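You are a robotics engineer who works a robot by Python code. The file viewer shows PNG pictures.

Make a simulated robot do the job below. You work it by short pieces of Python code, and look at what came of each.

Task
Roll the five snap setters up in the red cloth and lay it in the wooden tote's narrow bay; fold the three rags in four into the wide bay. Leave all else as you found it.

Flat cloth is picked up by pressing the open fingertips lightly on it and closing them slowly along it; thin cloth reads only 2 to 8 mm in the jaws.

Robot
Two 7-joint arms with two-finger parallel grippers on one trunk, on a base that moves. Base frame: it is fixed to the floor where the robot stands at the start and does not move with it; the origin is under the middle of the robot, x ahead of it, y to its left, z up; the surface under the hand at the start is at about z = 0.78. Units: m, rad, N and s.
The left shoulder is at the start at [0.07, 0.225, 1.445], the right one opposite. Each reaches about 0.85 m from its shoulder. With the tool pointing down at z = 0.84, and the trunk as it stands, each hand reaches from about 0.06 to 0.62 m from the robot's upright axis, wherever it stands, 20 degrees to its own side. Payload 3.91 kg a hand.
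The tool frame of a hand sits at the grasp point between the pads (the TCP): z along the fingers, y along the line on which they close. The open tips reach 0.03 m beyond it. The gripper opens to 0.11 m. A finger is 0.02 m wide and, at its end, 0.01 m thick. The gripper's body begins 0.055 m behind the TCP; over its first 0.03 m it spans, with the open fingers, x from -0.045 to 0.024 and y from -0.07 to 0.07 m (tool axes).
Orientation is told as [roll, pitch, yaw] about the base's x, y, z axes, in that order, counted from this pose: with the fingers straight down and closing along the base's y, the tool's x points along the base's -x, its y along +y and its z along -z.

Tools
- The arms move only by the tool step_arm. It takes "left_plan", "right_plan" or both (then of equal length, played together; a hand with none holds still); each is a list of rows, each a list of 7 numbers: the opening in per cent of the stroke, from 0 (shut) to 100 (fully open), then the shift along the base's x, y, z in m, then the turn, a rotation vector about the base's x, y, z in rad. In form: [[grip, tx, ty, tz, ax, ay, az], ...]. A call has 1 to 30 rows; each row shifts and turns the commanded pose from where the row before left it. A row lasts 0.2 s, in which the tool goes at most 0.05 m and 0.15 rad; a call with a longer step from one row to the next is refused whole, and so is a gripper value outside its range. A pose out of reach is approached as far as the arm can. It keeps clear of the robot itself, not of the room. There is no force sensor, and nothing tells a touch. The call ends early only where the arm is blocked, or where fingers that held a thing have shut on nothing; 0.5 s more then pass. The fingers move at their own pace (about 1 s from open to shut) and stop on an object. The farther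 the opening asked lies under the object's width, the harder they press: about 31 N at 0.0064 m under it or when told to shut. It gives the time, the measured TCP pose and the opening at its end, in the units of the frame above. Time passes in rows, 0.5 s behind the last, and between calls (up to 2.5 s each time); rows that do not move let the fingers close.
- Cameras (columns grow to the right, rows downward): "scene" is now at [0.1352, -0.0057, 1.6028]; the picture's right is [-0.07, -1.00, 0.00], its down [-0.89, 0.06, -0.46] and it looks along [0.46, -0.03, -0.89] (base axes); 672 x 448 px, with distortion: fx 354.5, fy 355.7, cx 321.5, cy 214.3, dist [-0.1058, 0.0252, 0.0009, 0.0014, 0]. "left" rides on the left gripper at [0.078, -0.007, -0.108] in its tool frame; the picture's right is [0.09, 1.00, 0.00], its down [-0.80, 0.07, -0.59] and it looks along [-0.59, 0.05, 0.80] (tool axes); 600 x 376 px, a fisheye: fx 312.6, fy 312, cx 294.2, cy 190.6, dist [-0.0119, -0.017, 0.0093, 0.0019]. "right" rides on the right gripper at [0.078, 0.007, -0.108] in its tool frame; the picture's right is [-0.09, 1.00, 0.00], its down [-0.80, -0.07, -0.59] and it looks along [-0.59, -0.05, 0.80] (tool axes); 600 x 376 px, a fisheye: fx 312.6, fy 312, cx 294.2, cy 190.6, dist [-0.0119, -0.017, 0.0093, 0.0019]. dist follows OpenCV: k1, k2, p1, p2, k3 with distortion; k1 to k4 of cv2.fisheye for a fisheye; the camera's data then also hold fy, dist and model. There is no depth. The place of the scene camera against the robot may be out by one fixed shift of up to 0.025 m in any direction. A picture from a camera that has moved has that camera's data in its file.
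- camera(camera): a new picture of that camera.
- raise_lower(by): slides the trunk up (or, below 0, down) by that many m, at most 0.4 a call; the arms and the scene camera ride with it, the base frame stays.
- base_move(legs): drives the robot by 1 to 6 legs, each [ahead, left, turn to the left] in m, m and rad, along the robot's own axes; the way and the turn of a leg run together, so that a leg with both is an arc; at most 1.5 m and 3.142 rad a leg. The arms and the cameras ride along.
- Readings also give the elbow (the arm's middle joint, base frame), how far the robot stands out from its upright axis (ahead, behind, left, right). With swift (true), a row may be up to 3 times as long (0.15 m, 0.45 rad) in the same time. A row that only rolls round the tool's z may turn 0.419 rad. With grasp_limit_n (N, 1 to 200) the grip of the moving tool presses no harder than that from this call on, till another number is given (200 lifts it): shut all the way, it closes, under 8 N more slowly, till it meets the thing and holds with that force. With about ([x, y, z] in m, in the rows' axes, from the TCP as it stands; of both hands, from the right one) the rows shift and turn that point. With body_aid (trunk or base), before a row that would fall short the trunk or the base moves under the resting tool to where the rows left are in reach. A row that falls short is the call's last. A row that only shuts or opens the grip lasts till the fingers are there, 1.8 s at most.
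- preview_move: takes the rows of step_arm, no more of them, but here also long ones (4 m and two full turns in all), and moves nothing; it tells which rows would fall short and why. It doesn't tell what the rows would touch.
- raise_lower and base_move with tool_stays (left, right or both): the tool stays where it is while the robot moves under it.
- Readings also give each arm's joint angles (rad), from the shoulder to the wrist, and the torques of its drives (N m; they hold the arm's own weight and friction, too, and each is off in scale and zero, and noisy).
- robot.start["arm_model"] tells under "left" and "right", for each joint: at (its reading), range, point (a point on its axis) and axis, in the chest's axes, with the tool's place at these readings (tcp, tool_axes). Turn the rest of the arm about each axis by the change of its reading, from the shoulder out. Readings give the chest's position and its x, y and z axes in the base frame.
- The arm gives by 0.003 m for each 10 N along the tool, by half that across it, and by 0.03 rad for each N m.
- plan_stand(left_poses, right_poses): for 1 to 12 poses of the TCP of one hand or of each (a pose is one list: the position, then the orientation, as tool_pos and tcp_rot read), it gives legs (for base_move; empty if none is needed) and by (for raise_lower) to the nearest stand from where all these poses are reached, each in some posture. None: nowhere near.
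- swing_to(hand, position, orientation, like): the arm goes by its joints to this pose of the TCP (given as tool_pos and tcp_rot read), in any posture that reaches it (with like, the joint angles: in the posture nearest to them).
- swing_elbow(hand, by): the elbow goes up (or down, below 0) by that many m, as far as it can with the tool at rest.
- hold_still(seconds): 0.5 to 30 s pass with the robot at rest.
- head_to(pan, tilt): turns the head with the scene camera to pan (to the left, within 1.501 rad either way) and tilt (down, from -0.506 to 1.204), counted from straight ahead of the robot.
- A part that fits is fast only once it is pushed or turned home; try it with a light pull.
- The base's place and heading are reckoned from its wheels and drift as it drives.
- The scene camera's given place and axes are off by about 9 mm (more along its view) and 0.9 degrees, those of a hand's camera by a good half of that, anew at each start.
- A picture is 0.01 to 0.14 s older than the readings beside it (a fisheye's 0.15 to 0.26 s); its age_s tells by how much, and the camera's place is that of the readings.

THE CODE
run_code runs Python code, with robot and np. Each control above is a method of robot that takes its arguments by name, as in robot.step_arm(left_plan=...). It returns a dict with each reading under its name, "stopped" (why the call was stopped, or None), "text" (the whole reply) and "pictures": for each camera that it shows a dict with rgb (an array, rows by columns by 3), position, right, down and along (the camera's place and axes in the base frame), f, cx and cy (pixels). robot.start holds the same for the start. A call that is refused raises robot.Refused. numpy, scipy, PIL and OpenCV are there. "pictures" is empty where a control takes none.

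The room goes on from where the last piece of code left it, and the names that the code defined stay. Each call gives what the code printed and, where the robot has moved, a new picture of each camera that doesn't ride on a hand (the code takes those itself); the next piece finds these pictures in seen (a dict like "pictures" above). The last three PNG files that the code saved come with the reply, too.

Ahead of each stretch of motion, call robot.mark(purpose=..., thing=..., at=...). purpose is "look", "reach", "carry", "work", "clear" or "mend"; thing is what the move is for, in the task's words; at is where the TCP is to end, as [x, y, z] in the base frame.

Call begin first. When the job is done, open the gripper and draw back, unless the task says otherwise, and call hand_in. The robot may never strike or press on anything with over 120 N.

Request:
begin()

```text
The code runs in /workdir/runs/start0.
clock: 0.0
left_tool_pos: [0.41, 0.1671, 0.9312]
left_tcp_rot: [0.0, 0.002, 0.0]
left_grip_width: 0.11
left_joint angles: [-0.122, 0.023, -0.187, 1.688, 0.086, -1.564, 0.103]
left_joint torques: [7.55, 0.18, -0.35, 8.51, 0.17, 0.0, -0.03]
left_elbow: [0.053, 0.228, 1.145]
right_tool_pos: [0.4126, -0.1625, 1.0038]
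right_tcp_rot: [0.0, 0.002, 0.0]
right_grip_width: 0.11
right_joint angles: [-0.098, -0.089, -0.026, 1.855, -0.459, -1.778, 0.468]
right_joint torques: [7.85, -2.13, -0.72, 8.04, -0.06, -0.02, -0.05]
right_elbow: [0.061, -0.198, 1.146]
trunk travel left (down, up): [-0.94, 0.0]
robot x, y, heading: [0.001, 0.0002, -0.006]
stands out: [0.46, 0.26, 0.28, 0.28]
chest position: [0.0037, 0.0001, 1.4449]
chest axes: [[1.0, 0.0, -0.0025], [0.0, 1.0, -0.0001], [0.0025, 0.0001, 1.0]]
head pan, tilt: [-0.072, 1.089]
at 0 s; pictures: scene
```

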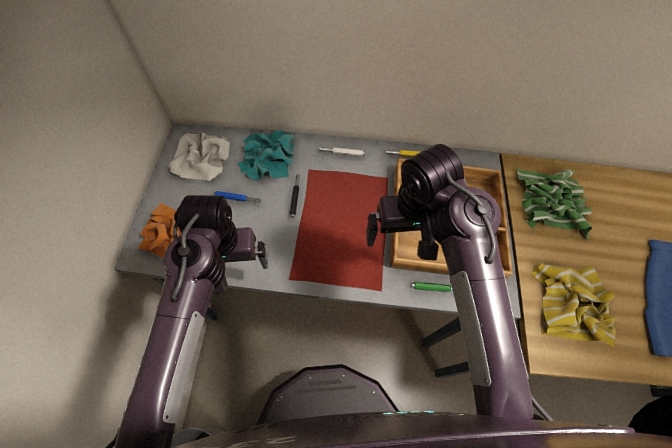

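```python
from PIL import Image
import cv2, json
print(robot.start.keys())
print(robot.start['arm_model'])
def save(p,name,s=1):
    im=Image.fromarray(p['rgb'] if isinstance(p,dict) else p)
    if s!=1: im=im.resize((int(im.width*s),int(im.height*s)),Image.LANCZOS)
    im.save(name)
P={}
for c in ['scene','left','right']:
    r=robot.camera(camera=c)
    P[c]=r['pictures'][c]
    print({k:v for k,v in P[c].items() if k!='rgb'})
    save(P[c],c+'.png',2)
```

```text
dict_keys(['stopped', 'text', 'clock', 'left_tool_pos', 'left_tcp_rot', 'left_grip_width', 'left_joint angles', 'left_joint torques', 'left_elbow', 'right_tool_pos', 'right_tcp_rot', 'right_grip_width', 'right_joint angles', 'right_joint torques', 'right_elbow', 'trunk travel left (down, up)', 'robot x, y, heading', 'stands out', 'chest position', 'chest axes', 'head pan, tilt', 'pictures', 'arm_model'])
{'left': {'at': [-0.12147, 0.02269, -0.1871, 1.68773, 0.08552, -1.56382, 0.10332], 'range': [[-1.15192, 2.96706], [-0.40143, 2.56563], [-2.56563, 2.56563], [0.03491, 2.51327], [-1.46608, 1.46608], [-2.00713, 2.00713], [-3.00197, 3.00197]], 'point': [[0.0663, 0.1549, 0.0004], [0.0663, 0.2249, 0.0004], [0.0556, 0.227, -0.089], [0.0502, 0.228, -0.2998], [0.3301, 0.1747, -0.321], [0.4047, 0.167, -0.3213], [0.4049, 0.167, -0.3763]], 'axis': [[0.0, -1.0, -0.0001], [0.9929, 0.0, -0.1186], [0.1186, -0.0228, 0.9927], [-0.1873, -0.9823, -0.0002], [0.004, -0.0009, 1.0], [-0.1027, -0.9947, -0.0005], [-0.0029, -0.0002, 1.0]], 'slides': [False, False, False, False, False, False, False], 'tcp': [0.4053, 0.167, -0.5113], 'tool_axes': [[-1.0, -0.0006, -0.0029], [-0.0006, 1.0, 0.0002], [0.0029, 0.0002, -1.0]]}, 'right': {'at': [-0.09826, -0.08954, -0.02653, 1.85598, -0.45815, -1.77936, 0.4674], 'range': [[-1.15192, 2.96706],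 [-0.40143, 2.56563], [-2.56563, 2.56563], [0.03491, 2.51327], [-1.46608, 1.46608], [-2.00713, 2.00713], [-3.00197, 3.00197]], 'point': [[0.0663, -0.1551, 0.0004], [0.0663, -0.2251, 0.0003], [0.0577, -0.217, -0.0889], [0.0576, -0.1977, -0.2989], [0.3413, -0.1958, -0.2645], [0.4067, -0.1627, -0.2487], [0.4069, -0.1627, -0.3037]], 'axis': [[0.0, -1.0, -0.0001], [-0.9954, 0.0, 0.0956], [-0.0952, 0.0895, -0.9914], [0.0179, -0.9956, -0.0916], [0.1886, 0.0933, -0.9776], [0.4503, -0.8929, 0.0017], [0.0038, 0.0001, -1.0]], 'slides': [False, False, False, False, False, False, False], 'tcp': [0.4074, -0.1627, -0.4387], 'tool_axes': [[-1.0, 0.0003, -0.0038], [0.0003, 1.0, 0.0001], [0.0038, 0.0001, -1.0]]}}
{'position': array([ 0.1352, -0.0057,  1.6028]), 'right': array([-7.120e-02, -9.975e-01,  2.000e-04]), 'down': array([-0.885 ,  0.0631, -0.4612]), 'along': array([ 0.46  , -0.0331, -0.8873]), 'f': 354.5, 'cx': 321.5, 'cy': 214.3, 'fy': 355.7, 'dist': array([-0.1058,  0.0252,  0.0009,  0.0014,  0.    ]), 'model': 'radial', 'age_s': 0.017}
{'position': array([0.3324, 0.1595, 1.0392]), 'right': array([-0.0875,  0.9962,  0.0022]), 'down': array([0.8025, 0.0692, 0.5926]), 'along': array([ 0.5902,  0.0536, -0.8055]), 'f': 312.6, 'cx': 294.2, 'cy': 190.6, 'fy': 312.0, 'dist': array([-0.0119, -0.017 ,  0.0093,  0.0019]), 'model': 'fisheye', 'age_s': 0.206}
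{'position': array([ 0.3345, -0.1571,  1.1123]), 'right': array([0.0891, 0.996 , 0.0016]), 'down': array([ 0.8018, -0.0726,  0.5931]), 'along': array([ 0.5908, -0.0514, -0.8052]), 'f': 312.6, 'cx': 294.2, 'cy': 190.6, 'fy': 312.0, 'dist': array([-0.0119, -0.017 ,  0.0093,  0.0019]), 'model': 'fisheye', 'age_s': 0.167}
at 0 s; pictures: scene.png, left.png, right.png
```

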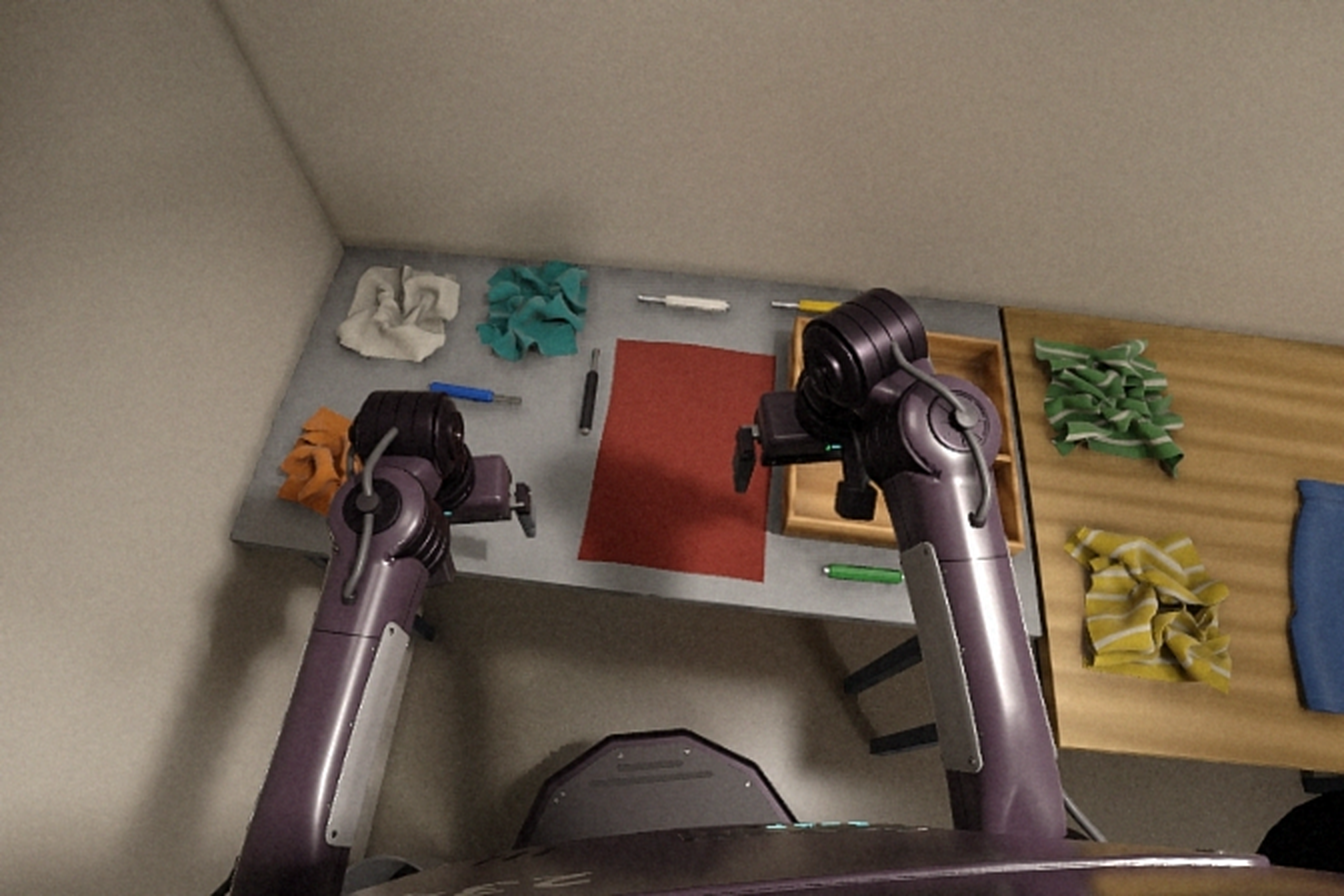

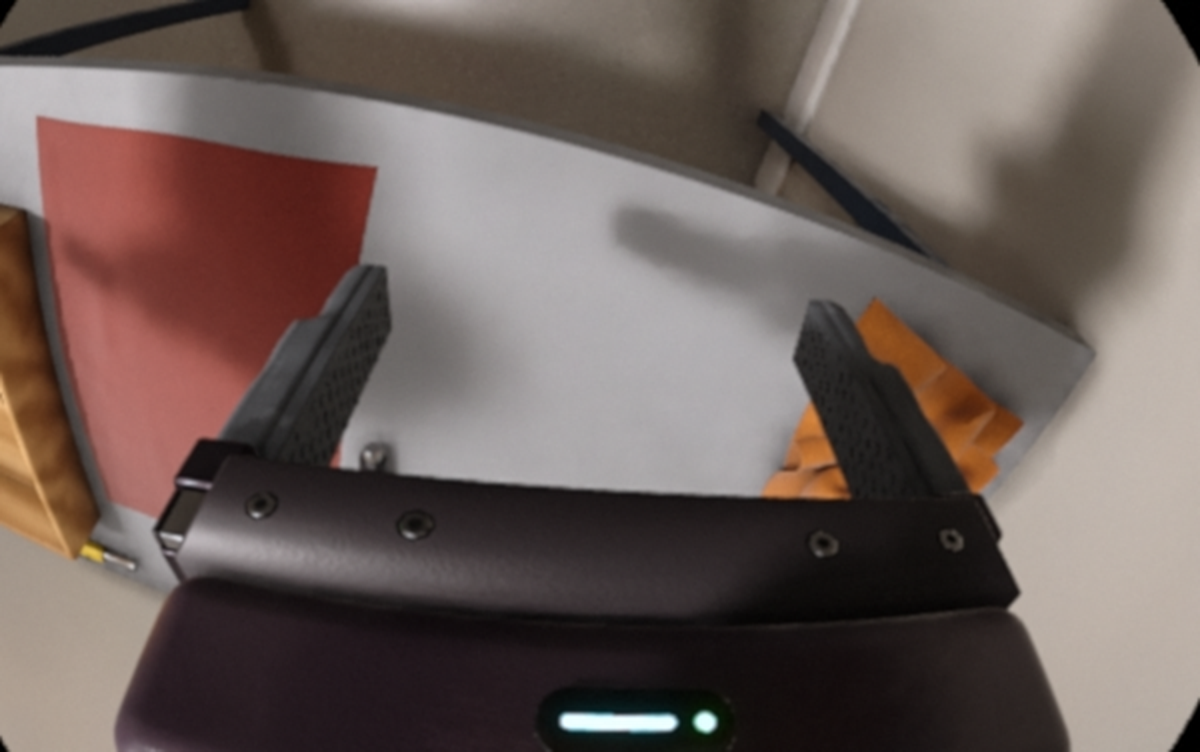

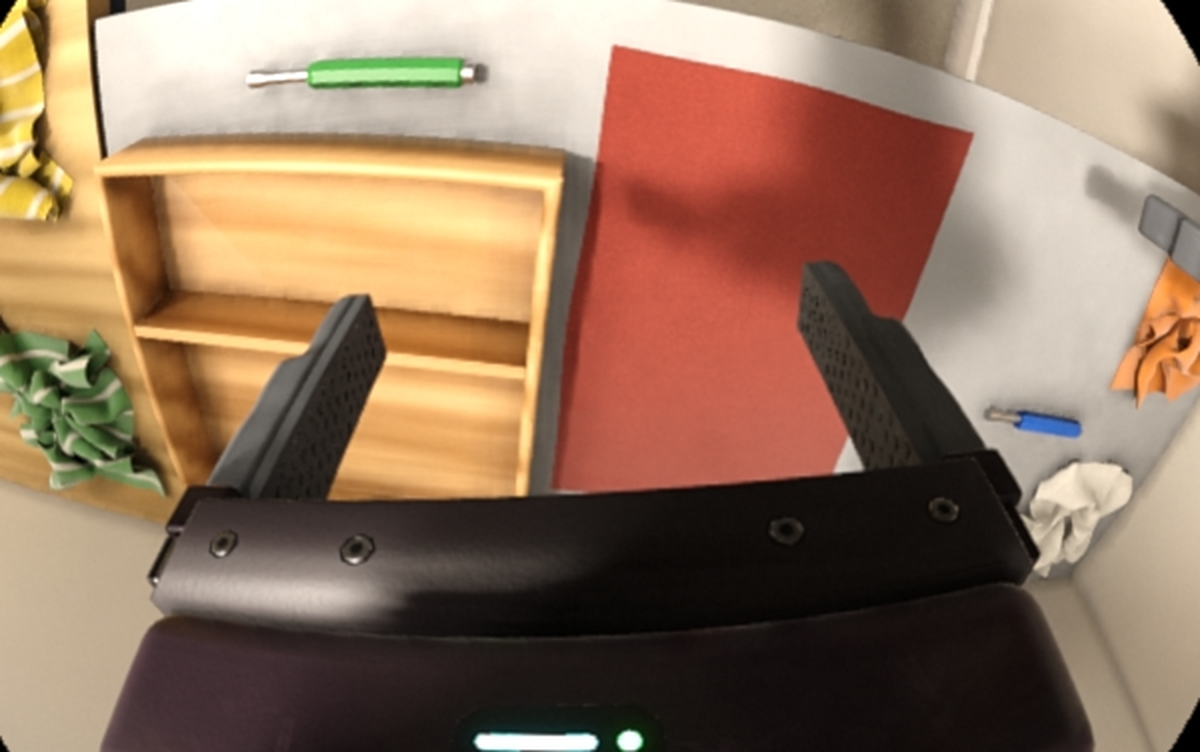

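```python
def Kof(p): return np.array([[p['f'],0,p['cx']],[0,p.get('fy',p['f']),p['cy']],[0,0,1.]])
def Rof(p): return np.stack([p['right'],p['down'],p['along']],1)
def ray(p,uv):
    uv=np.asarray(uv,float).reshape(-1,1,2)
    if p['model']=='fisheye': n=cv2.fisheye.undistortPoints(uv,Kof(p),np.array(p['dist'],float))
    else: n=cv2.undistortPointsIter(uv,Kof(p),np.array(p['dist'],float),None,None,(3,50,1e-9))
    n=n.reshape(-1,2); d=np.c_[n,np.ones(len(n))]@Rof(p).T
    return d/np.linalg.norm(d,axis=1,keepdims=True)
def onz(p,uv,z=0.78):
    d=ray(p,uv); t=(z-p['position'][2])/d[:,2]
    return p['position']+d*t[:,None]
def proj(p,X):
    X=np.asarray(X,float).reshape(-1,3); c=(X-p['position'])@Rof(p)
    if p['model']=='fisheye':
        r=np.hypot(c[:,0],c[:,1]); th=np.arctan2(r,c[:,2]); k=p['dist']
        td=th*(1+k[0]*th**2+k[1]*th**4+k[2]*th**6+k[3]*th**8)
        s=td/np.maximum(r,1e-9)
        return np.c_[p['f']*c[:,0]*s+p['cx'],p['fy']*c[:,1]*s+p['cy']]
    x=c[:,0]/c[:,2];y=c[:,1]/c[:,2];r2=x*x+y*y;k1,k2,p1,p2,k3=p['dist']
    f=1+k1*r2+k2*r2**2+k3*r2**3
    xd=x*f+2*p1*x*y+p2*(r2+2*x*x); yd=y*f+p1*(r2+2*y*y)+2*p2*x*y
    return np.c_[p['f']*xd+p['cx'],p['fy']*yd+p['cy']]
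def tri(ps,uvs):
    A=np.zeros((3,3));b=np.zeros(3);ds=[]
    for p,uv in zip(ps,uvs):
        d=ray(p,uv)[0];M=np.eye(3)-np.outer(d,d);A+=M;b+=M@p['position'];ds.append(M)
    X=np.linalg.solve(A,b)
    return X,[round(float(np.linalg.norm(M@(X-p['position']))),4) for M,p in zip(ds,ps)]
def ortho(p,xr,yr,z=0.78,res=0.001,grid=0.05,name=None,gain=1.0):
    xs=np.arange(xr[1],xr[0],-res);ys=np.arange(yr[1],yr[0],-res)
    Y,X=np.meshgrid(ys,xs)
    uv=proj(p,np.c_[X.ravel(),Y.ravel(),np.full(X.size,z)]).astype(np.float32)
    im=cv2.remap(np.ascontiguousarray(p['rgb']),uv[:,0].reshape(X.shape),uv[:,1].reshape(X.shape),cv2.INTER_CUBIC)
    if gain!=1: im=np.clip(im*gain,0,255).astype(np.uint8)
    if grid:
        ov=im.copy()
        for x in np.arange(np.ceil(xr[0]/grid)*grid,xr[1],grid):
            v=int(round((xr[1]-x)/res));cv2.line(ov,(0,v),(im.shape[1],v),(255,255,0),1)
        for y in np.arange(np.ceil(yr[0]/grid)*grid,yr[1],grid):
            u=int(round((yr[1]-y)/res));cv2.line(ov,(u,0),(u,im.shape[0]),(255,255,0),1)
        im=cv2.addWeighted(ov,0.3,im,0.7,0)
        for x in np.arange(np.ceil(xr[0]/grid)*grid,xr[1],grid):
            v=int(round((xr[1]-x)/res));cv2.putText(im,'%.2f'%x,(2,v-2),0,0.4,(255,255,0),1)
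        for y in np.arange(np.ceil(yr[0]/grid)*grid,yr[1],grid):
            u=int(round((yr[1]-y)/res));cv2.putText(im,'%.2f'%y,(u+2,11),0,0.4,(255,255,0),1)
    if name: Image.fromarray(im).save(name)
    return im
np.set_printoptions(precision=4,suppress=True)
S,L,Rr=P['scene'],P['left'],P['right']
for n,s,l,r in [('near-left',(579,559),(377,167),(973,133)),('near-right',(763,582),(38,116),(612,45))]:
    h=lambda a:(np.array(a)+0.5)/2-0.5
    print(n,onz(S,h(s)),onz(L,h(l)),onz(Rr,h(r)))
    print(tri([L,Rr],[h(l),h(r)]),tri([S,L,Rr],[h(s),h(l),h(r)]))
ortho(S,(0.2,0.8),(-0.7,0.65),name='o1.png',gain=1.3)
ortho(Rr,(0.2,0.8),(-0.6,0.6),name='o2.png')
ortho(L,(0.2,0.8),(-0.6,0.6),name='o3.png');
```

```text
near-left [[0.3928 0.0533 0.78  ]] [[0.4134 0.0737 0.78  ]] [[0.4134 0.0689 0.78  ]]
(array([0.4147, 0.0721, 0.7753]), [0.0002, 0.0002]) (array([0.4085, 0.0653, 0.7736]), [0.0172, 0.0094, 0.0086])
near-right [[ 0.349 -0.163  0.78 ]] [[ 0.3695 -0.1365  0.78  ]] [[ 0.3663 -0.1475  0.78  ]]
(array([ 0.369 , -0.1472,  0.7706]), [0.0018, 0.0018]) (array([ 0.3645, -0.1564,  0.7629]), [0.0148, 0.0074, 0.01])
at 0 s; pictures: o1.png, o2.png, o3.png
```

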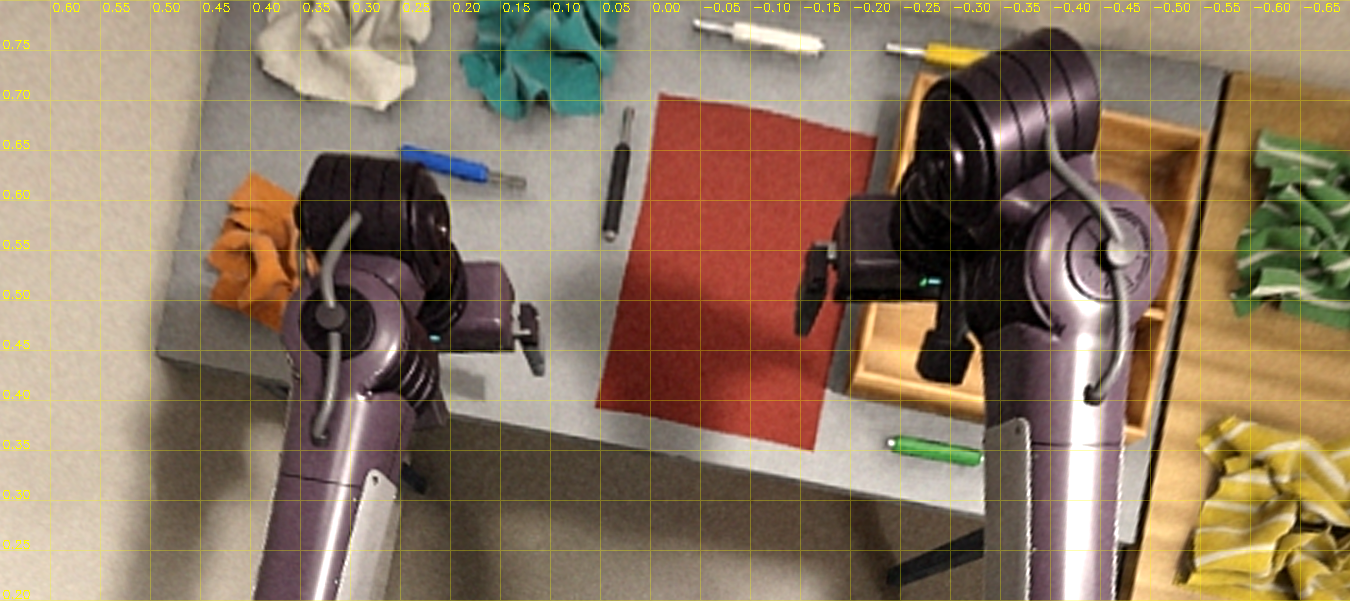

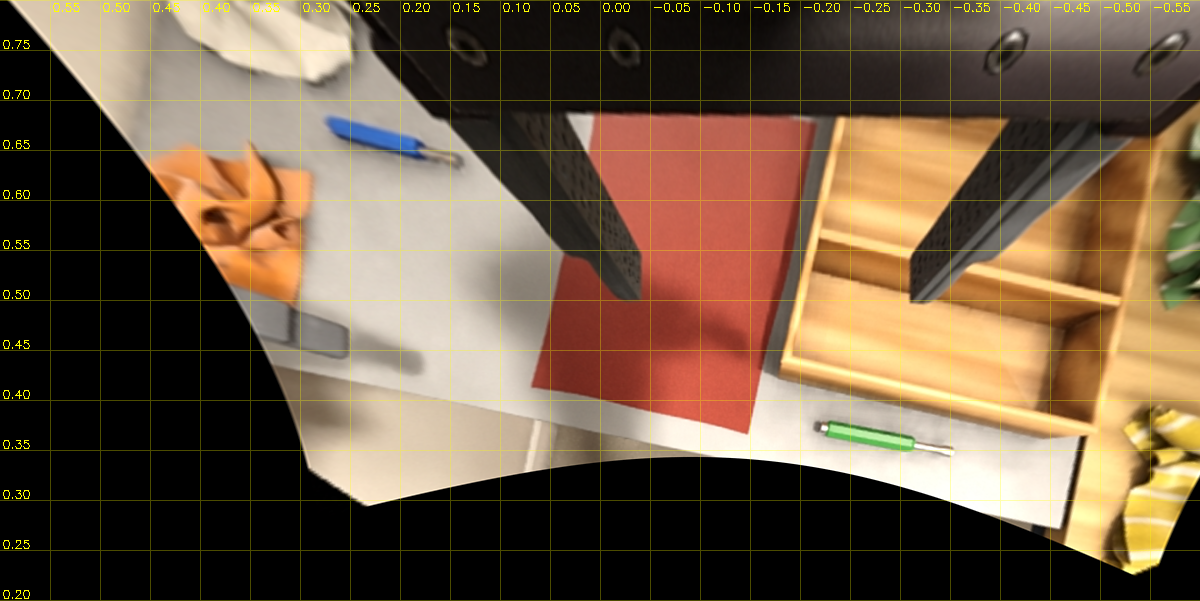

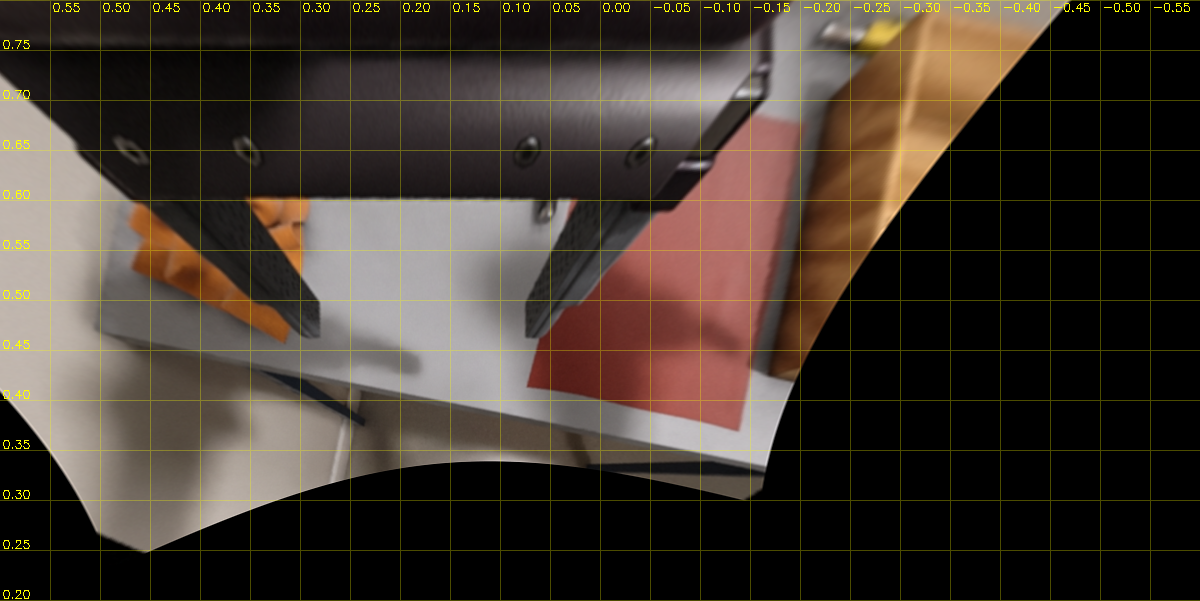

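```python
TH=-0.2
def toB(X,th=None):
    th=TH if th is None else th
    X=np.array(X,float);c,s=np.cos(th),np.sin(th)
    Y=X.copy();Y[...,0]=c*X[...,0]+s*X[...,1];Y[...,1]=-s*X[...,0]+c*X[...,1];return Y
def toW(X): return toB(X,-TH)
print('feet',toB(onz(S,[(422,345),(213,317),(436,373)],0.0)))
print('base front',toB(onz(S,[(330,365)],0.25)),toB(onz(S,[(330,365)],0.35)))
S2=dict(S);S2['position']=S['position']+np.array([0.021,0.018,0])
print('corners',toB(onz(S2,[(172,123),(500,153),(116,269),(520,318)],0.777)))
print('setters',toB(onz(S2,[(319,149),(365,153),(386,152),(419,154),(215,193),(261,200),(298,174),(292,217),(411,285)],0.785)))
print('cloth',toB(onz(S2,[(308,169),(387,177),(289,279),(381,291)],0.777)))
print('tote',toB(onz(S2,[(398,159),(501,171),(391,264),(511,274)],0.84)))
c=S['rgb'][100:320,100:540]; save(c,'c1.png',3)
```

```text
feet [[ 0.3823 -0.3879  0.    ]
 [ 0.382   0.5463  0.    ]
 [ 0.2733 -0.4499  0.    ]]
base front [[0.2346 0.0036 0.25  ]] [[0.2271 0.0049 0.35  ]]
corners [[ 0.8346  0.6034  0.777 ]
 [ 0.8482 -0.4023  0.777 ]
 [ 0.3564  0.5926  0.777 ]
 [ 0.3643 -0.4013  0.777 ]]
setters [[ 0.7813  0.1318  0.785 ]
 [ 0.7843 -0.001   0.785 ]
 [ 0.7961 -0.0609  0.785 ]
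 [ 0.8022 -0.1563  0.785 ]
 [ 0.5995  0.3925  0.785 ]
 [ 0.594   0.2629  0.785 ]
 [ 0.6882  0.1781  0.785 ]
 [ 0.5546  0.1723  0.785 ]
 [ 0.4124 -0.1377  0.785 ]]
cloth [[ 0.7137  0.1541  0.777 ]
 [ 0.7158 -0.0682  0.777 ]
 [ 0.3928  0.1532  0.777 ]
 [ 0.3916 -0.0684  0.777 ]]
tote [[ 0.7339 -0.0867  0.84  ]
 [ 0.7342 -0.3638  0.84  ]
 [ 0.4384 -0.0791  0.84  ]
 [ 0.4473 -0.357   0.84  ]]
at 0 s; pictures: c1.png
```

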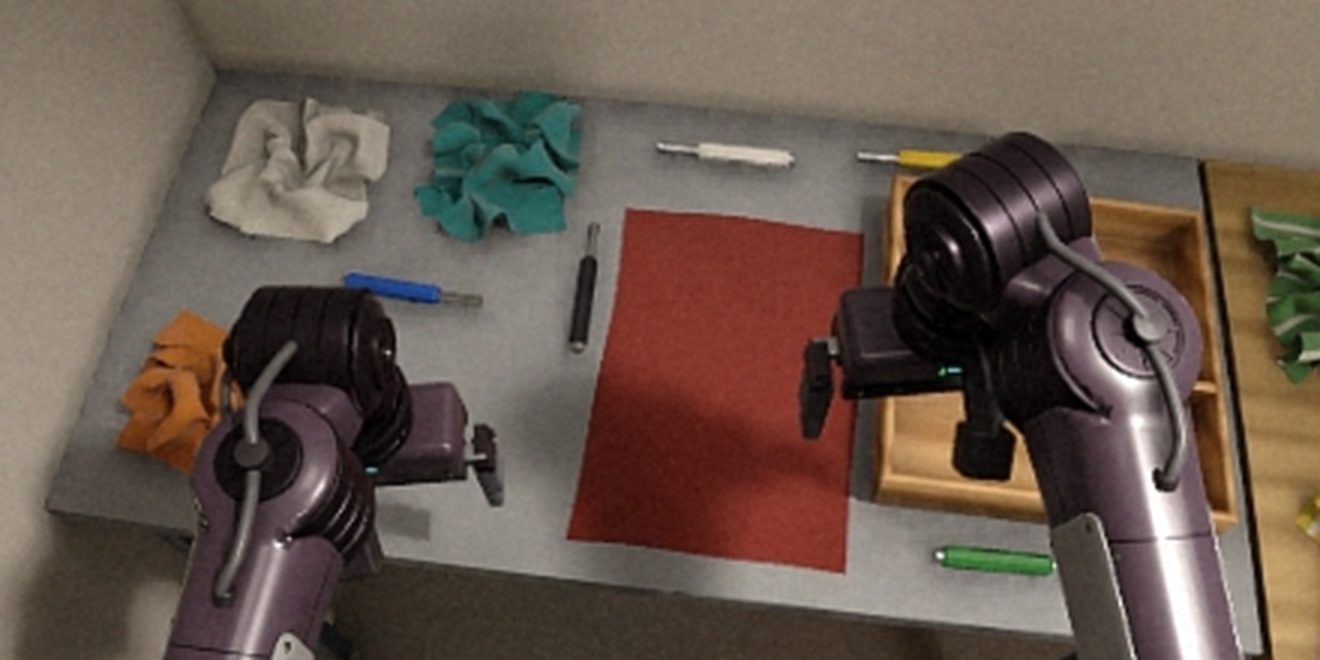

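```python
from scipy.spatial.transform import Rotation as Rot
ST={}
def upd(r):
    for k,v in r.items():
        if k not in('pictures','text'): ST[k]=v
    if r.get('stopped'): print('STOPPED:',r['stopped'])
    return r
upd(robot.start)
robot.mark(purpose='reach',thing='snap setters (stand square to the bench)',at=[0.41,0.167,0.931])
r=upd(robot.base_move(legs=[[0.157,0.065,-0.194]],tool_stays='both'));print(r['text'])
r=upd(robot.raise_lower(by=-0.18,tool_stays='both'));print(r['text'])
def cam(c):
    p=robot.camera(camera=c)['pictures'][c];return p
S=cam('scene');print({k:v for k,v in S.items() if k!='rgb'});save(S,'scene.png',2)
```

```text
clock: 1.4
left_tool_pos: [0.4099, 0.1678, 0.9309]
left_tcp_rot: [0.0, 0.003, 0.0]
left_grip_width: 0.11
left_joint angles: [-0.155, 0.03, -0.19, 1.721, 0.091, -1.562, 0.11]
left_joint torques: [6.27, -0.18, -0.32, 8.77, 0.16, -0.02, -0.02]
left_elbow: [0.054, 0.233, 1.146]
right_tool_pos: [0.413, -0.162, 1.0034]
right_tcp_rot: [0.0, 0.003, -0.002]
right_grip_width: 0.11
right_joint angles: [-0.12, -0.089, -0.031, 1.876, -0.463, -1.78, 0.464]
right_joint torques: [6.96, -2.23, -0.83, 8.27, -0.06, -0.03, -0.03]
right_elbow: [0.061, -0.195, 1.146]
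trunk travel left (down, up): [-0.94, 0.0]
robot x, y, heading: [0.0091, 0.0039, -0.012]
stands out: [0.46, 0.26, 0.28, 0.28]
chest position: [0.013, 0.0038, 1.4448]
chest axes: [[0.9999, -0.0099, -0.003], [0.0099, 1.0, -0.0003], [0.003, 0.0002, 1.0]]
head pan, tilt: [-0.072, 1.089]
cut short: leg 1
clock: 1.9
left_tool_pos: [0.4089, 0.1674, 0.9312]
left_tcp_rot: [0.0, 0.003, 0.0]
left_grip_width: 0.11
left_joint angles: [-0.157, 0.03, -0.19, 1.721, 0.091, -1.562, 0.11]
left_joint torques: [7.4, 0.17, -0.26, 8.16, 0.13, 0.01, -0.02]
left_elbow: [0.053, 0.233, 1.146]
right_tool_pos: [0.4119, -0.1622, 1.0036]
right_tcp_rot: [0.0, 0.003, -0.002]
right_grip_width: 0.11
right_joint angles: [-0.122, -0.089, -0.031, 1.878, -0.463, -1.78, 0.464]
right_joint torques: [8.02, -2.3, -0.78, 7.74, -0.04, -0.01, -0.06]
right_elbow: [0.06, -0.195, 1.1461]
right hand out of reach, approached as far as the arm can: row 1
trunk travel left (down, up): [-0.94, 0.0]
robot x, y, heading: [0.0091, 0.0039, -0.012]
stands out: [0.46, 0.26, 0.28, 0.28]
chest position: [0.012, 0.0035, 1.4448]
chest axes: [[0.9999, -0.01, -0.0023], [0.01, 1.0, 0.0], [0.0023, 0.0, 1.0]]
head pan, tilt: [-0.072, 1.089]
{'position': array([ 0.1434, -0.0036,  1.6029]), 'right': array([-0.0812, -0.9967,  0.0002]), 'down': array([-0.8842,  0.0719, -0.4615]), 'along': array([ 0.4599, -0.0376, -0.8872]), 'f': 354.5, 'cx': 321.5, 'cy': 214.3, 'fy': 355.7, 'dist': array([-0.1058,  0.0252,  0.0009,  0.0014,  0.    ]), 'model': 'radial', 'age_s': 0.041}
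at 2 s; pictures: scene, scene.png
```

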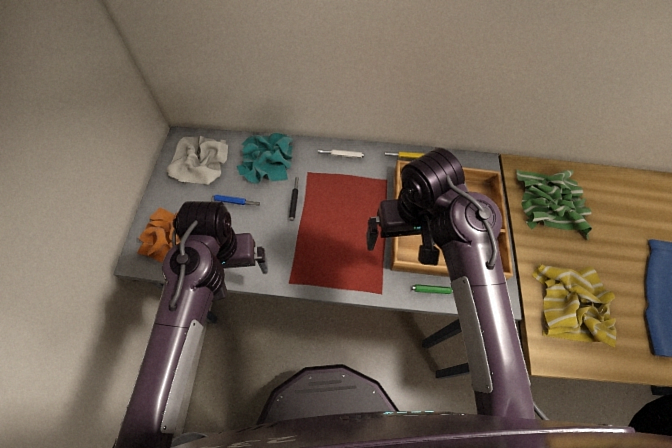

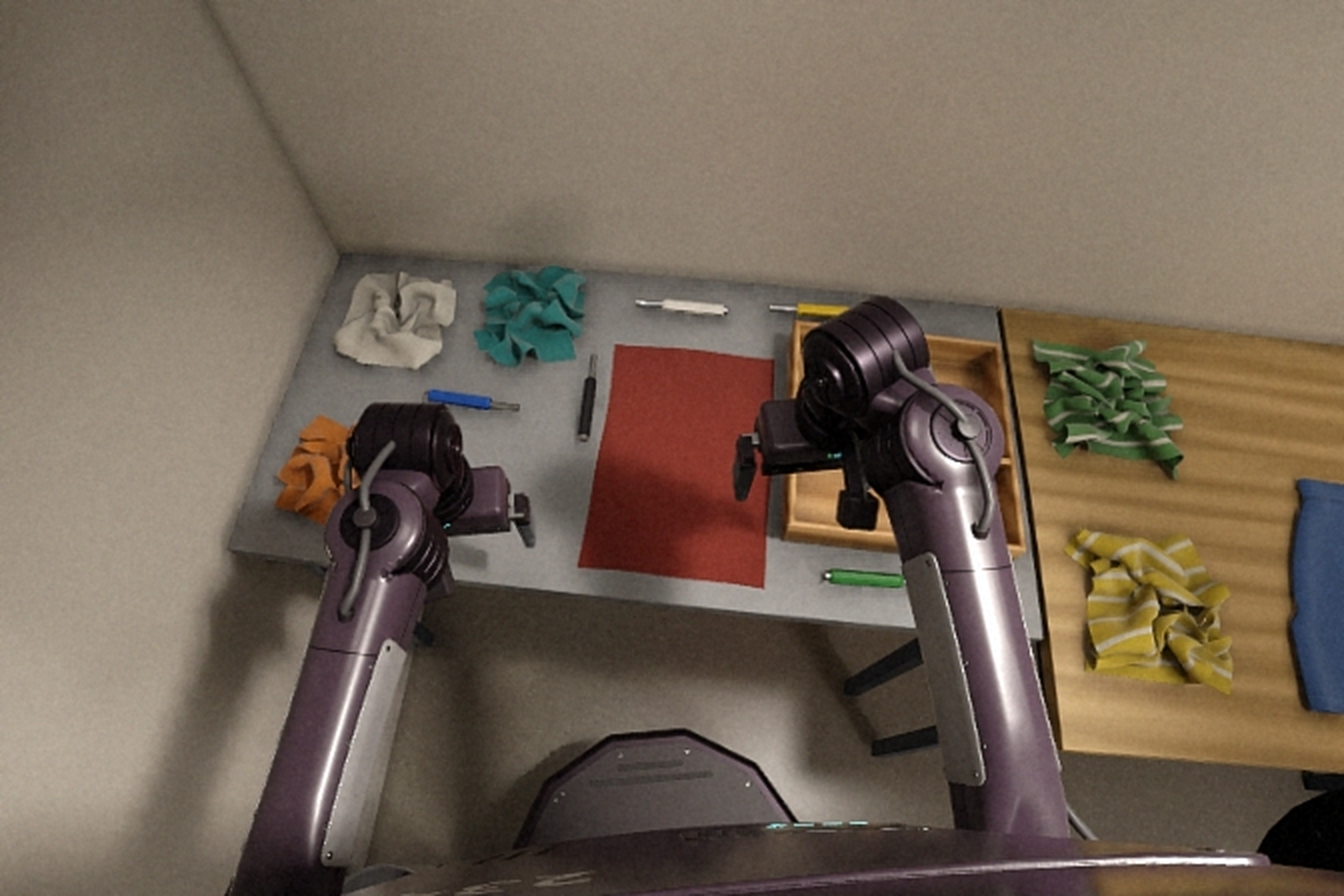

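```python
x,y,h=ST['robot x, y, heading']
tgt=toW([0.15,0.08]);d=tgt-np.array([x,y]);turn=TH-h;hm=h+turn/2
a=d[0]*np.cos(hm)+d[1]*np.sin(hm);l=-d[0]*np.sin(hm)+d[1]*np.cos(hm)
print(a,l,turn)
robot.mark(purpose='reach',thing='snap setters (stand square to the bench)',at=[0.59,0.13,0.931])
r=upd(robot.base_move(legs=[[float(a),float(l),float(turn)]]));print(r['text'])
for c in ['left','right']:
    P[c]=cam(c);save(P[c],c+'.png',2)
```

```text
0.14821042048614455 0.06072667065329126 -0.188
clock: 3.9
left_tool_pos: [0.584, 0.1363, 0.9306]
left_tcp_rot: [-0.002, 0.005, -0.188]
left_grip_width: 0.11
left_joint angles: [-0.155, 0.028, -0.188, 1.719, 0.091, -1.562, 0.11]
left_joint torques: [6.15, 0.58, -0.69, 8.56, 0.19, -0.07, 0.0]
left_elbow: [0.245, 0.267, 1.146]
right_tool_pos: [0.5251, -0.188, 1.0031]
right_tcp_rot: [0.0, 0.003, -0.19]
right_grip_width: 0.11
right_joint angles: [-0.12, -0.089, -0.03, 1.876, -0.461, -1.78, 0.464]
right_joint torques: [6.91, -2.06, -0.89, 8.22, -0.14, -0.11, -0.02]
right_elbow: [0.172, -0.154, 1.146]
trunk travel left (down, up): [-0.94, 0.0]
robot x, y, heading: [0.1541, 0.0498, -0.194]
stands out: [0.46, 0.26, 0.28, 0.28]
chest position: [0.1636, 0.0501, 1.4448]
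chest axes: [[0.9803, -0.1976, -0.004], [0.1976, 0.9803, -0.0005], [0.004, -0.0003, 1.0]]
head pan, tilt: [-0.072, 1.089]
at 4 s; pictures: scene, left.png, right.png
```

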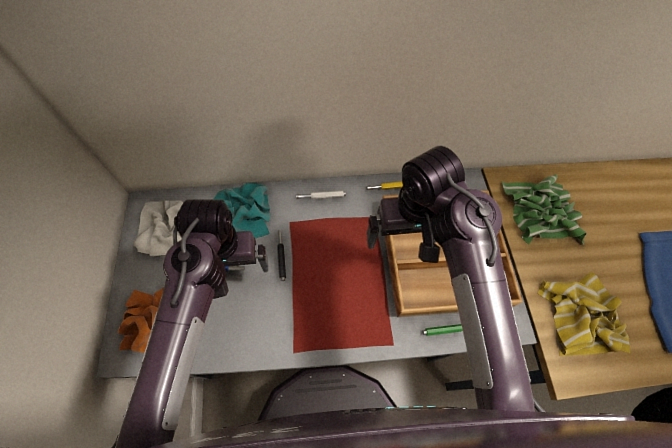

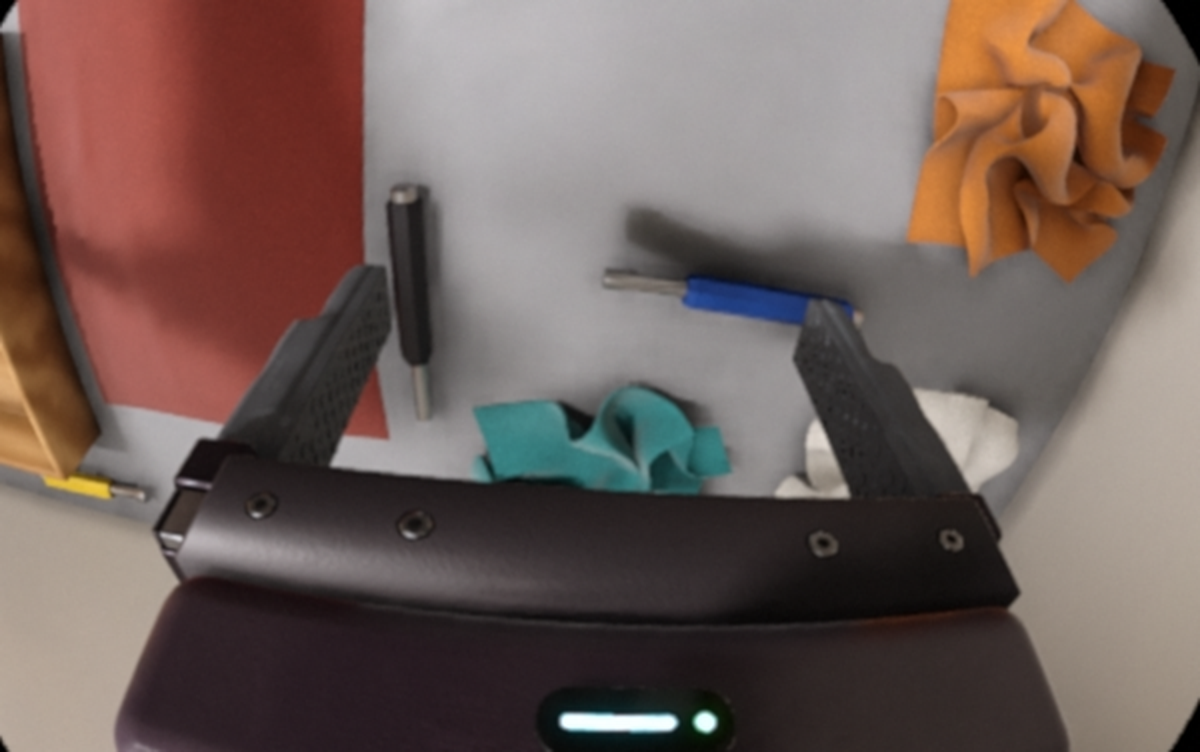

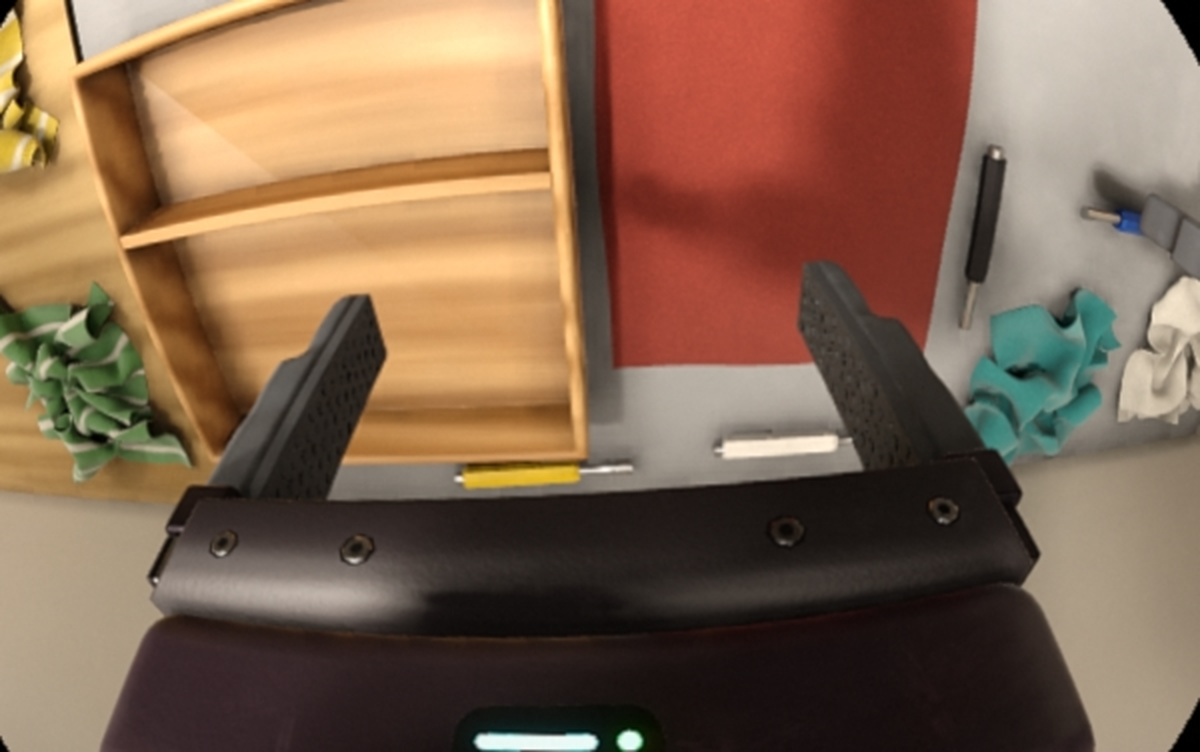

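```python
def camB(p):
    q=dict(p)
    for k in('position','right','down','along'): q[k]=toB(p[k])
    return q
L0,R0,S0=camB(L),camB(Rr),camB(P['scene'])
L1,R1,S1=camB(P['left']),camB(P['right']),camB(cam('scene'))
ST1=dict(ST)
ortho(S1,(0.32,0.9),(-0.45,0.65),z=0.777,name='o1.png',gain=1.3,res=0.0008)
ortho(R1,(0.32,0.9),(-0.45,0.65),z=0.777,name='o2.png',res=0.0008)
ortho(L1,(0.32,0.9),(-0.45,0.65),z=0.777,name='o3.png',res=0.0008);
```

```text
at 4 s; pictures: o1.png, o2.png, o3.png
```

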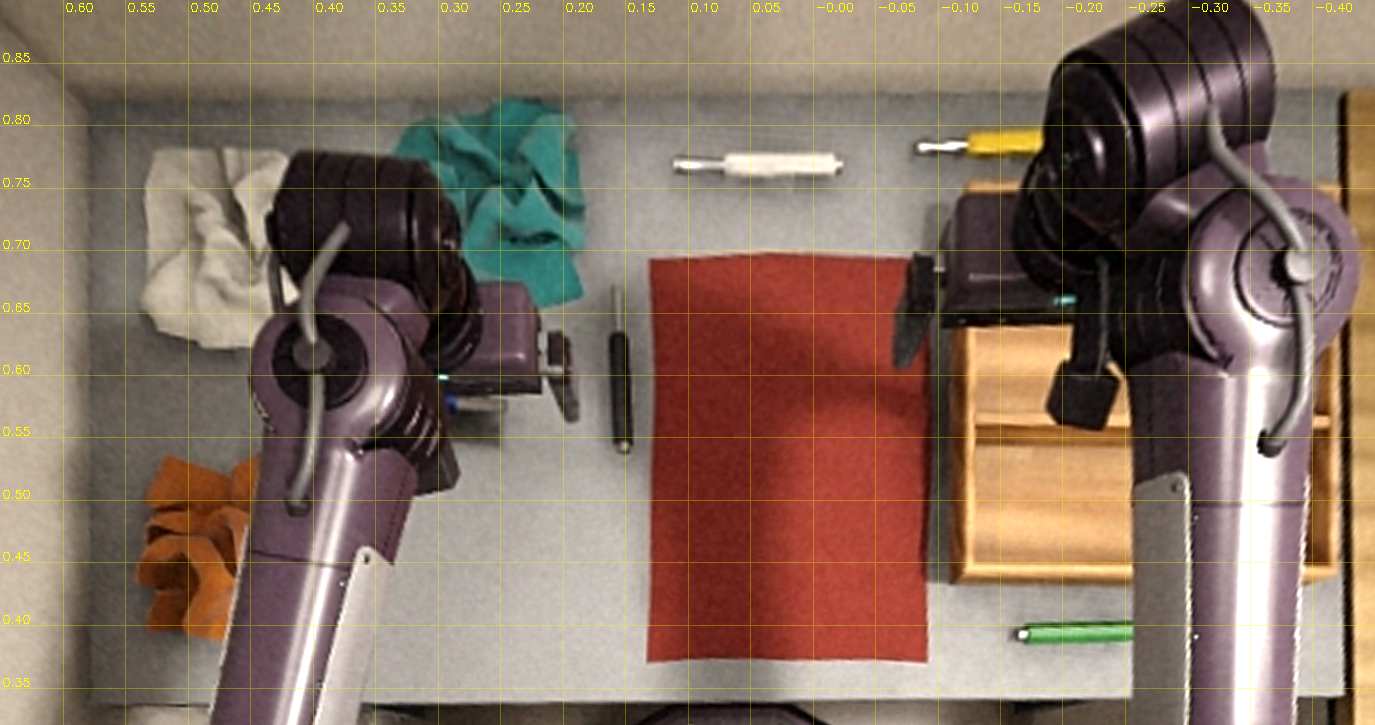

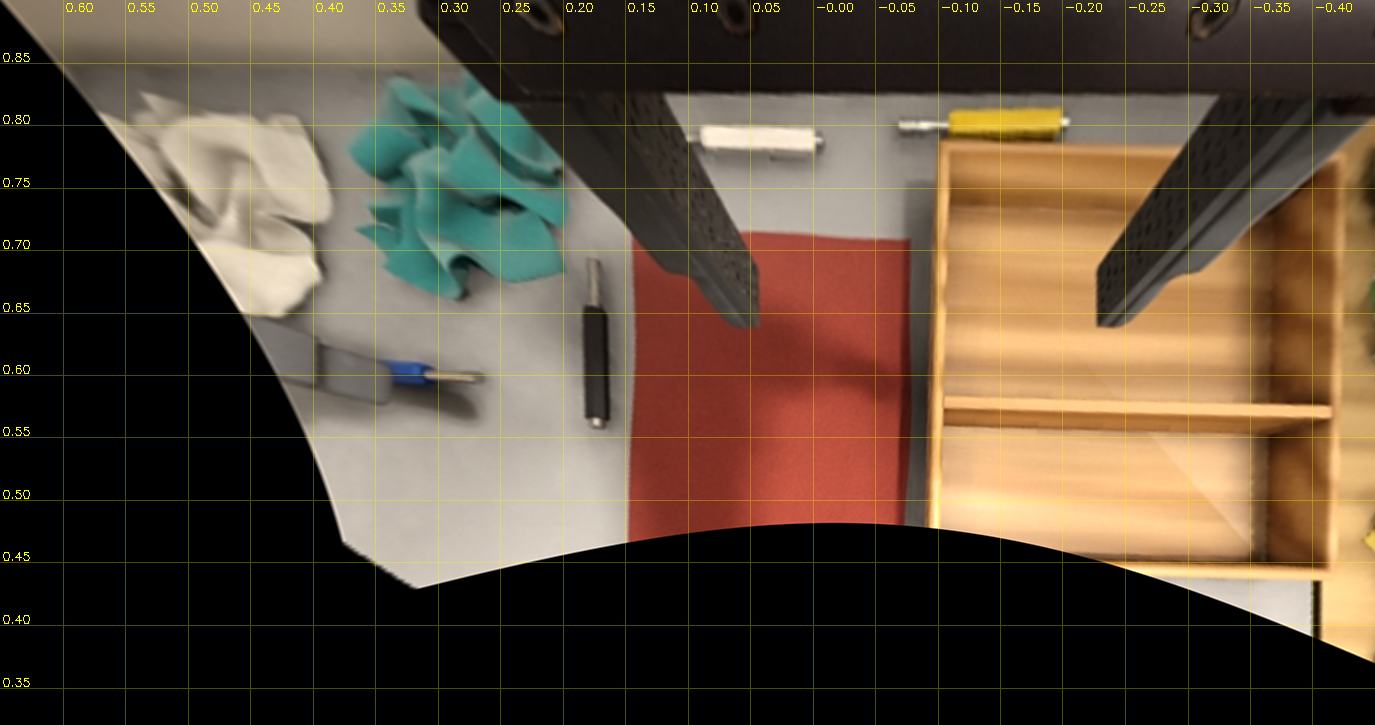

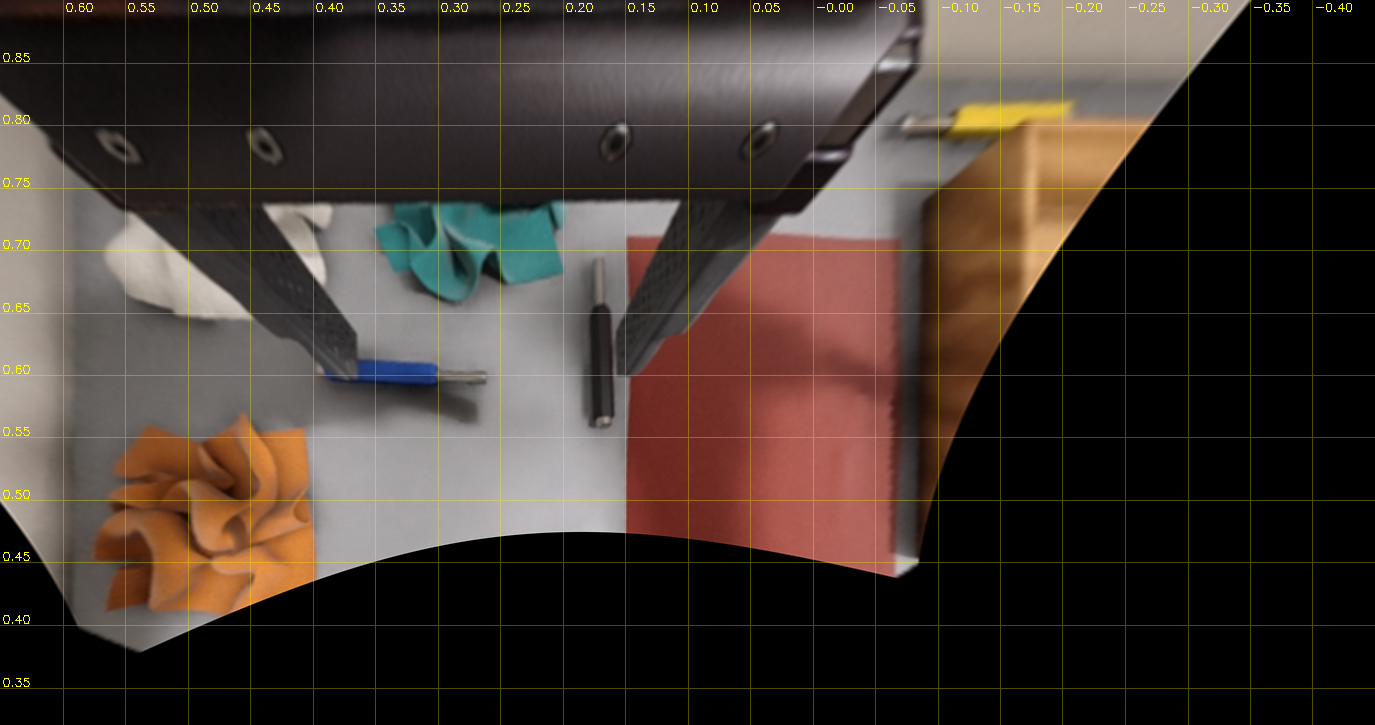

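```python
from scipy.optimize import least_squares
h2=lambda a:(np.array(a,float)+0.5)/2-0.5
RD=np.diag([-1.,1,-1])
def toolR(rpy): return Rot.from_euler('xyz',rpy).as_matrix()@RD
def Rz(a): return Rot.from_euler('z',a).as_matrix()
def poseB(st,hand): return toB(st[hand+'_tool_pos']), Rz(-TH)@toolR(st[hand+'_tcp_rot'])
save(S1,'s1.png',2)
VIEW={'L0':(L0,'left',0),'R0':(R0,'right',0),'S0':(S0,'scene',0),'L1':(L1,'left',1),'R1':(R1,'right',1),'S1':(S1,'scene',1)}
OBS={'cNL':{'L0':(377,167),'R0':(973,133),'S0':(579,559)},
'cNR':{'L0':(38,116),'R0':(612,45),'S0':(763,582)},
'cFL':{'S0':(617,339),'L1':(388,438)},
'cFR':{'S0':(775,355),'L1':(107,404),'R1':(614,367)},
'tNL':{'L0':(1094,350),'S0':(232,539)},
'tNR':{'R0':(96,19),'S0':(1041,636)},
'blue_tip':{'R0':(986,413),'S0':(522,401),'L1':(603,278),'R1':(1081,211)},
'black_tip':{'S0':(596,349),'L1':(424,420),'R1':(964,329)},
'black_cap':{'S0':(584,435),'L1':(403,188),'R1':(997,147)},
'yel_tip':{'S0':(772,303),'L1':(148,495),'R1':(634,467),'L0':(137,566)},
'white_cap':{'S0':(731,307),'R1':(713,450)},
'green_cap':{'S0':(823,571),'R0':(487,72)},
'teal_c':{'S0':(577,353),'L1':(473,408),'R1':(992,315)},
}
for n,o in OBS.items():
    X,e=tri([VIEW[k][0] for k in o],[h2(v) for v in o.values()]);print(n,X,e)
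for hand,p,obs in [('left',L1,[(385,266),(391,328),(808,301),(794,357)]),('right',R1,[(370,294),(386,353),(804,263),(798,324)])]:
    t,Rm=poseB(ST1,hand)
    pts=np.array([[.01,-.055,.03],[-.01,-.055,.03],[.01,.055,.03],[-.01,.055,.03]])
    print(hand,proj(p,t+pts@Rm.T)*2+0.5,obs)
save(L1['rgb'][110:250,130:480],'c1.png',4);save(R1['rgb'][110:250,130:480],'c2.png',4)
```

```text
cNL [0.3874 0.1451 0.7736] [0.0094, 0.0086, 0.0172]
cNR [ 0.3883 -0.0809  0.7629] [0.0074, 0.01, 0.0148]
cFL [0.722  0.1385 0.7528] [0.0085, 0.0085]
cFR [ 0.7164 -0.0842  0.7624] [0.0113, 0.0058, 0.0071]
tNL [0.345  0.5608 0.7949] [0.0104, 0.0104]
tNR [ 0.359  -0.4501  0.7238] [0.0031, 0.0031]
blue_tip [0.5901 0.2532 0.7846] [0.0046, 0.0155, 0.0082, 0.0043]
black_tip [0.6848 0.1672 0.7808] [0.0132, 0.0075, 0.0062]
black_cap [0.5535 0.1634 0.7767] [0.0153, 0.0075, 0.0087]
yel_tip [ 0.8014 -0.0723  0.7733] [0.0142, 0.0028, 0.0053, 0.0067]
white_cap [ 0.723  -0.0213  0.844 ] [0.0019, 0.0019]
green_cap [ 0.403  -0.1484  0.7777] [0.0146, 0.0146]
teal_c [0.6772 0.1936 0.7764] [0.013, 0.0077, 0.0058]
left [[375.7228 259.0024]
 [382.2102 326.2991]
 [804.982  291.7467]
 [786.2283 355.0233]] [(385, 266), (391, 328), (808, 301), (794, 357)]
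right [[379.7604 291.9759]
 [398.3821 355.3525]
 [808.2321 257.9506]
 [801.7112 325.0014]] [(370, 294), (386, 353), (804, 263), (798, 324)]
at 4 s; pictures: s1.png, c1.png, c2.png
```

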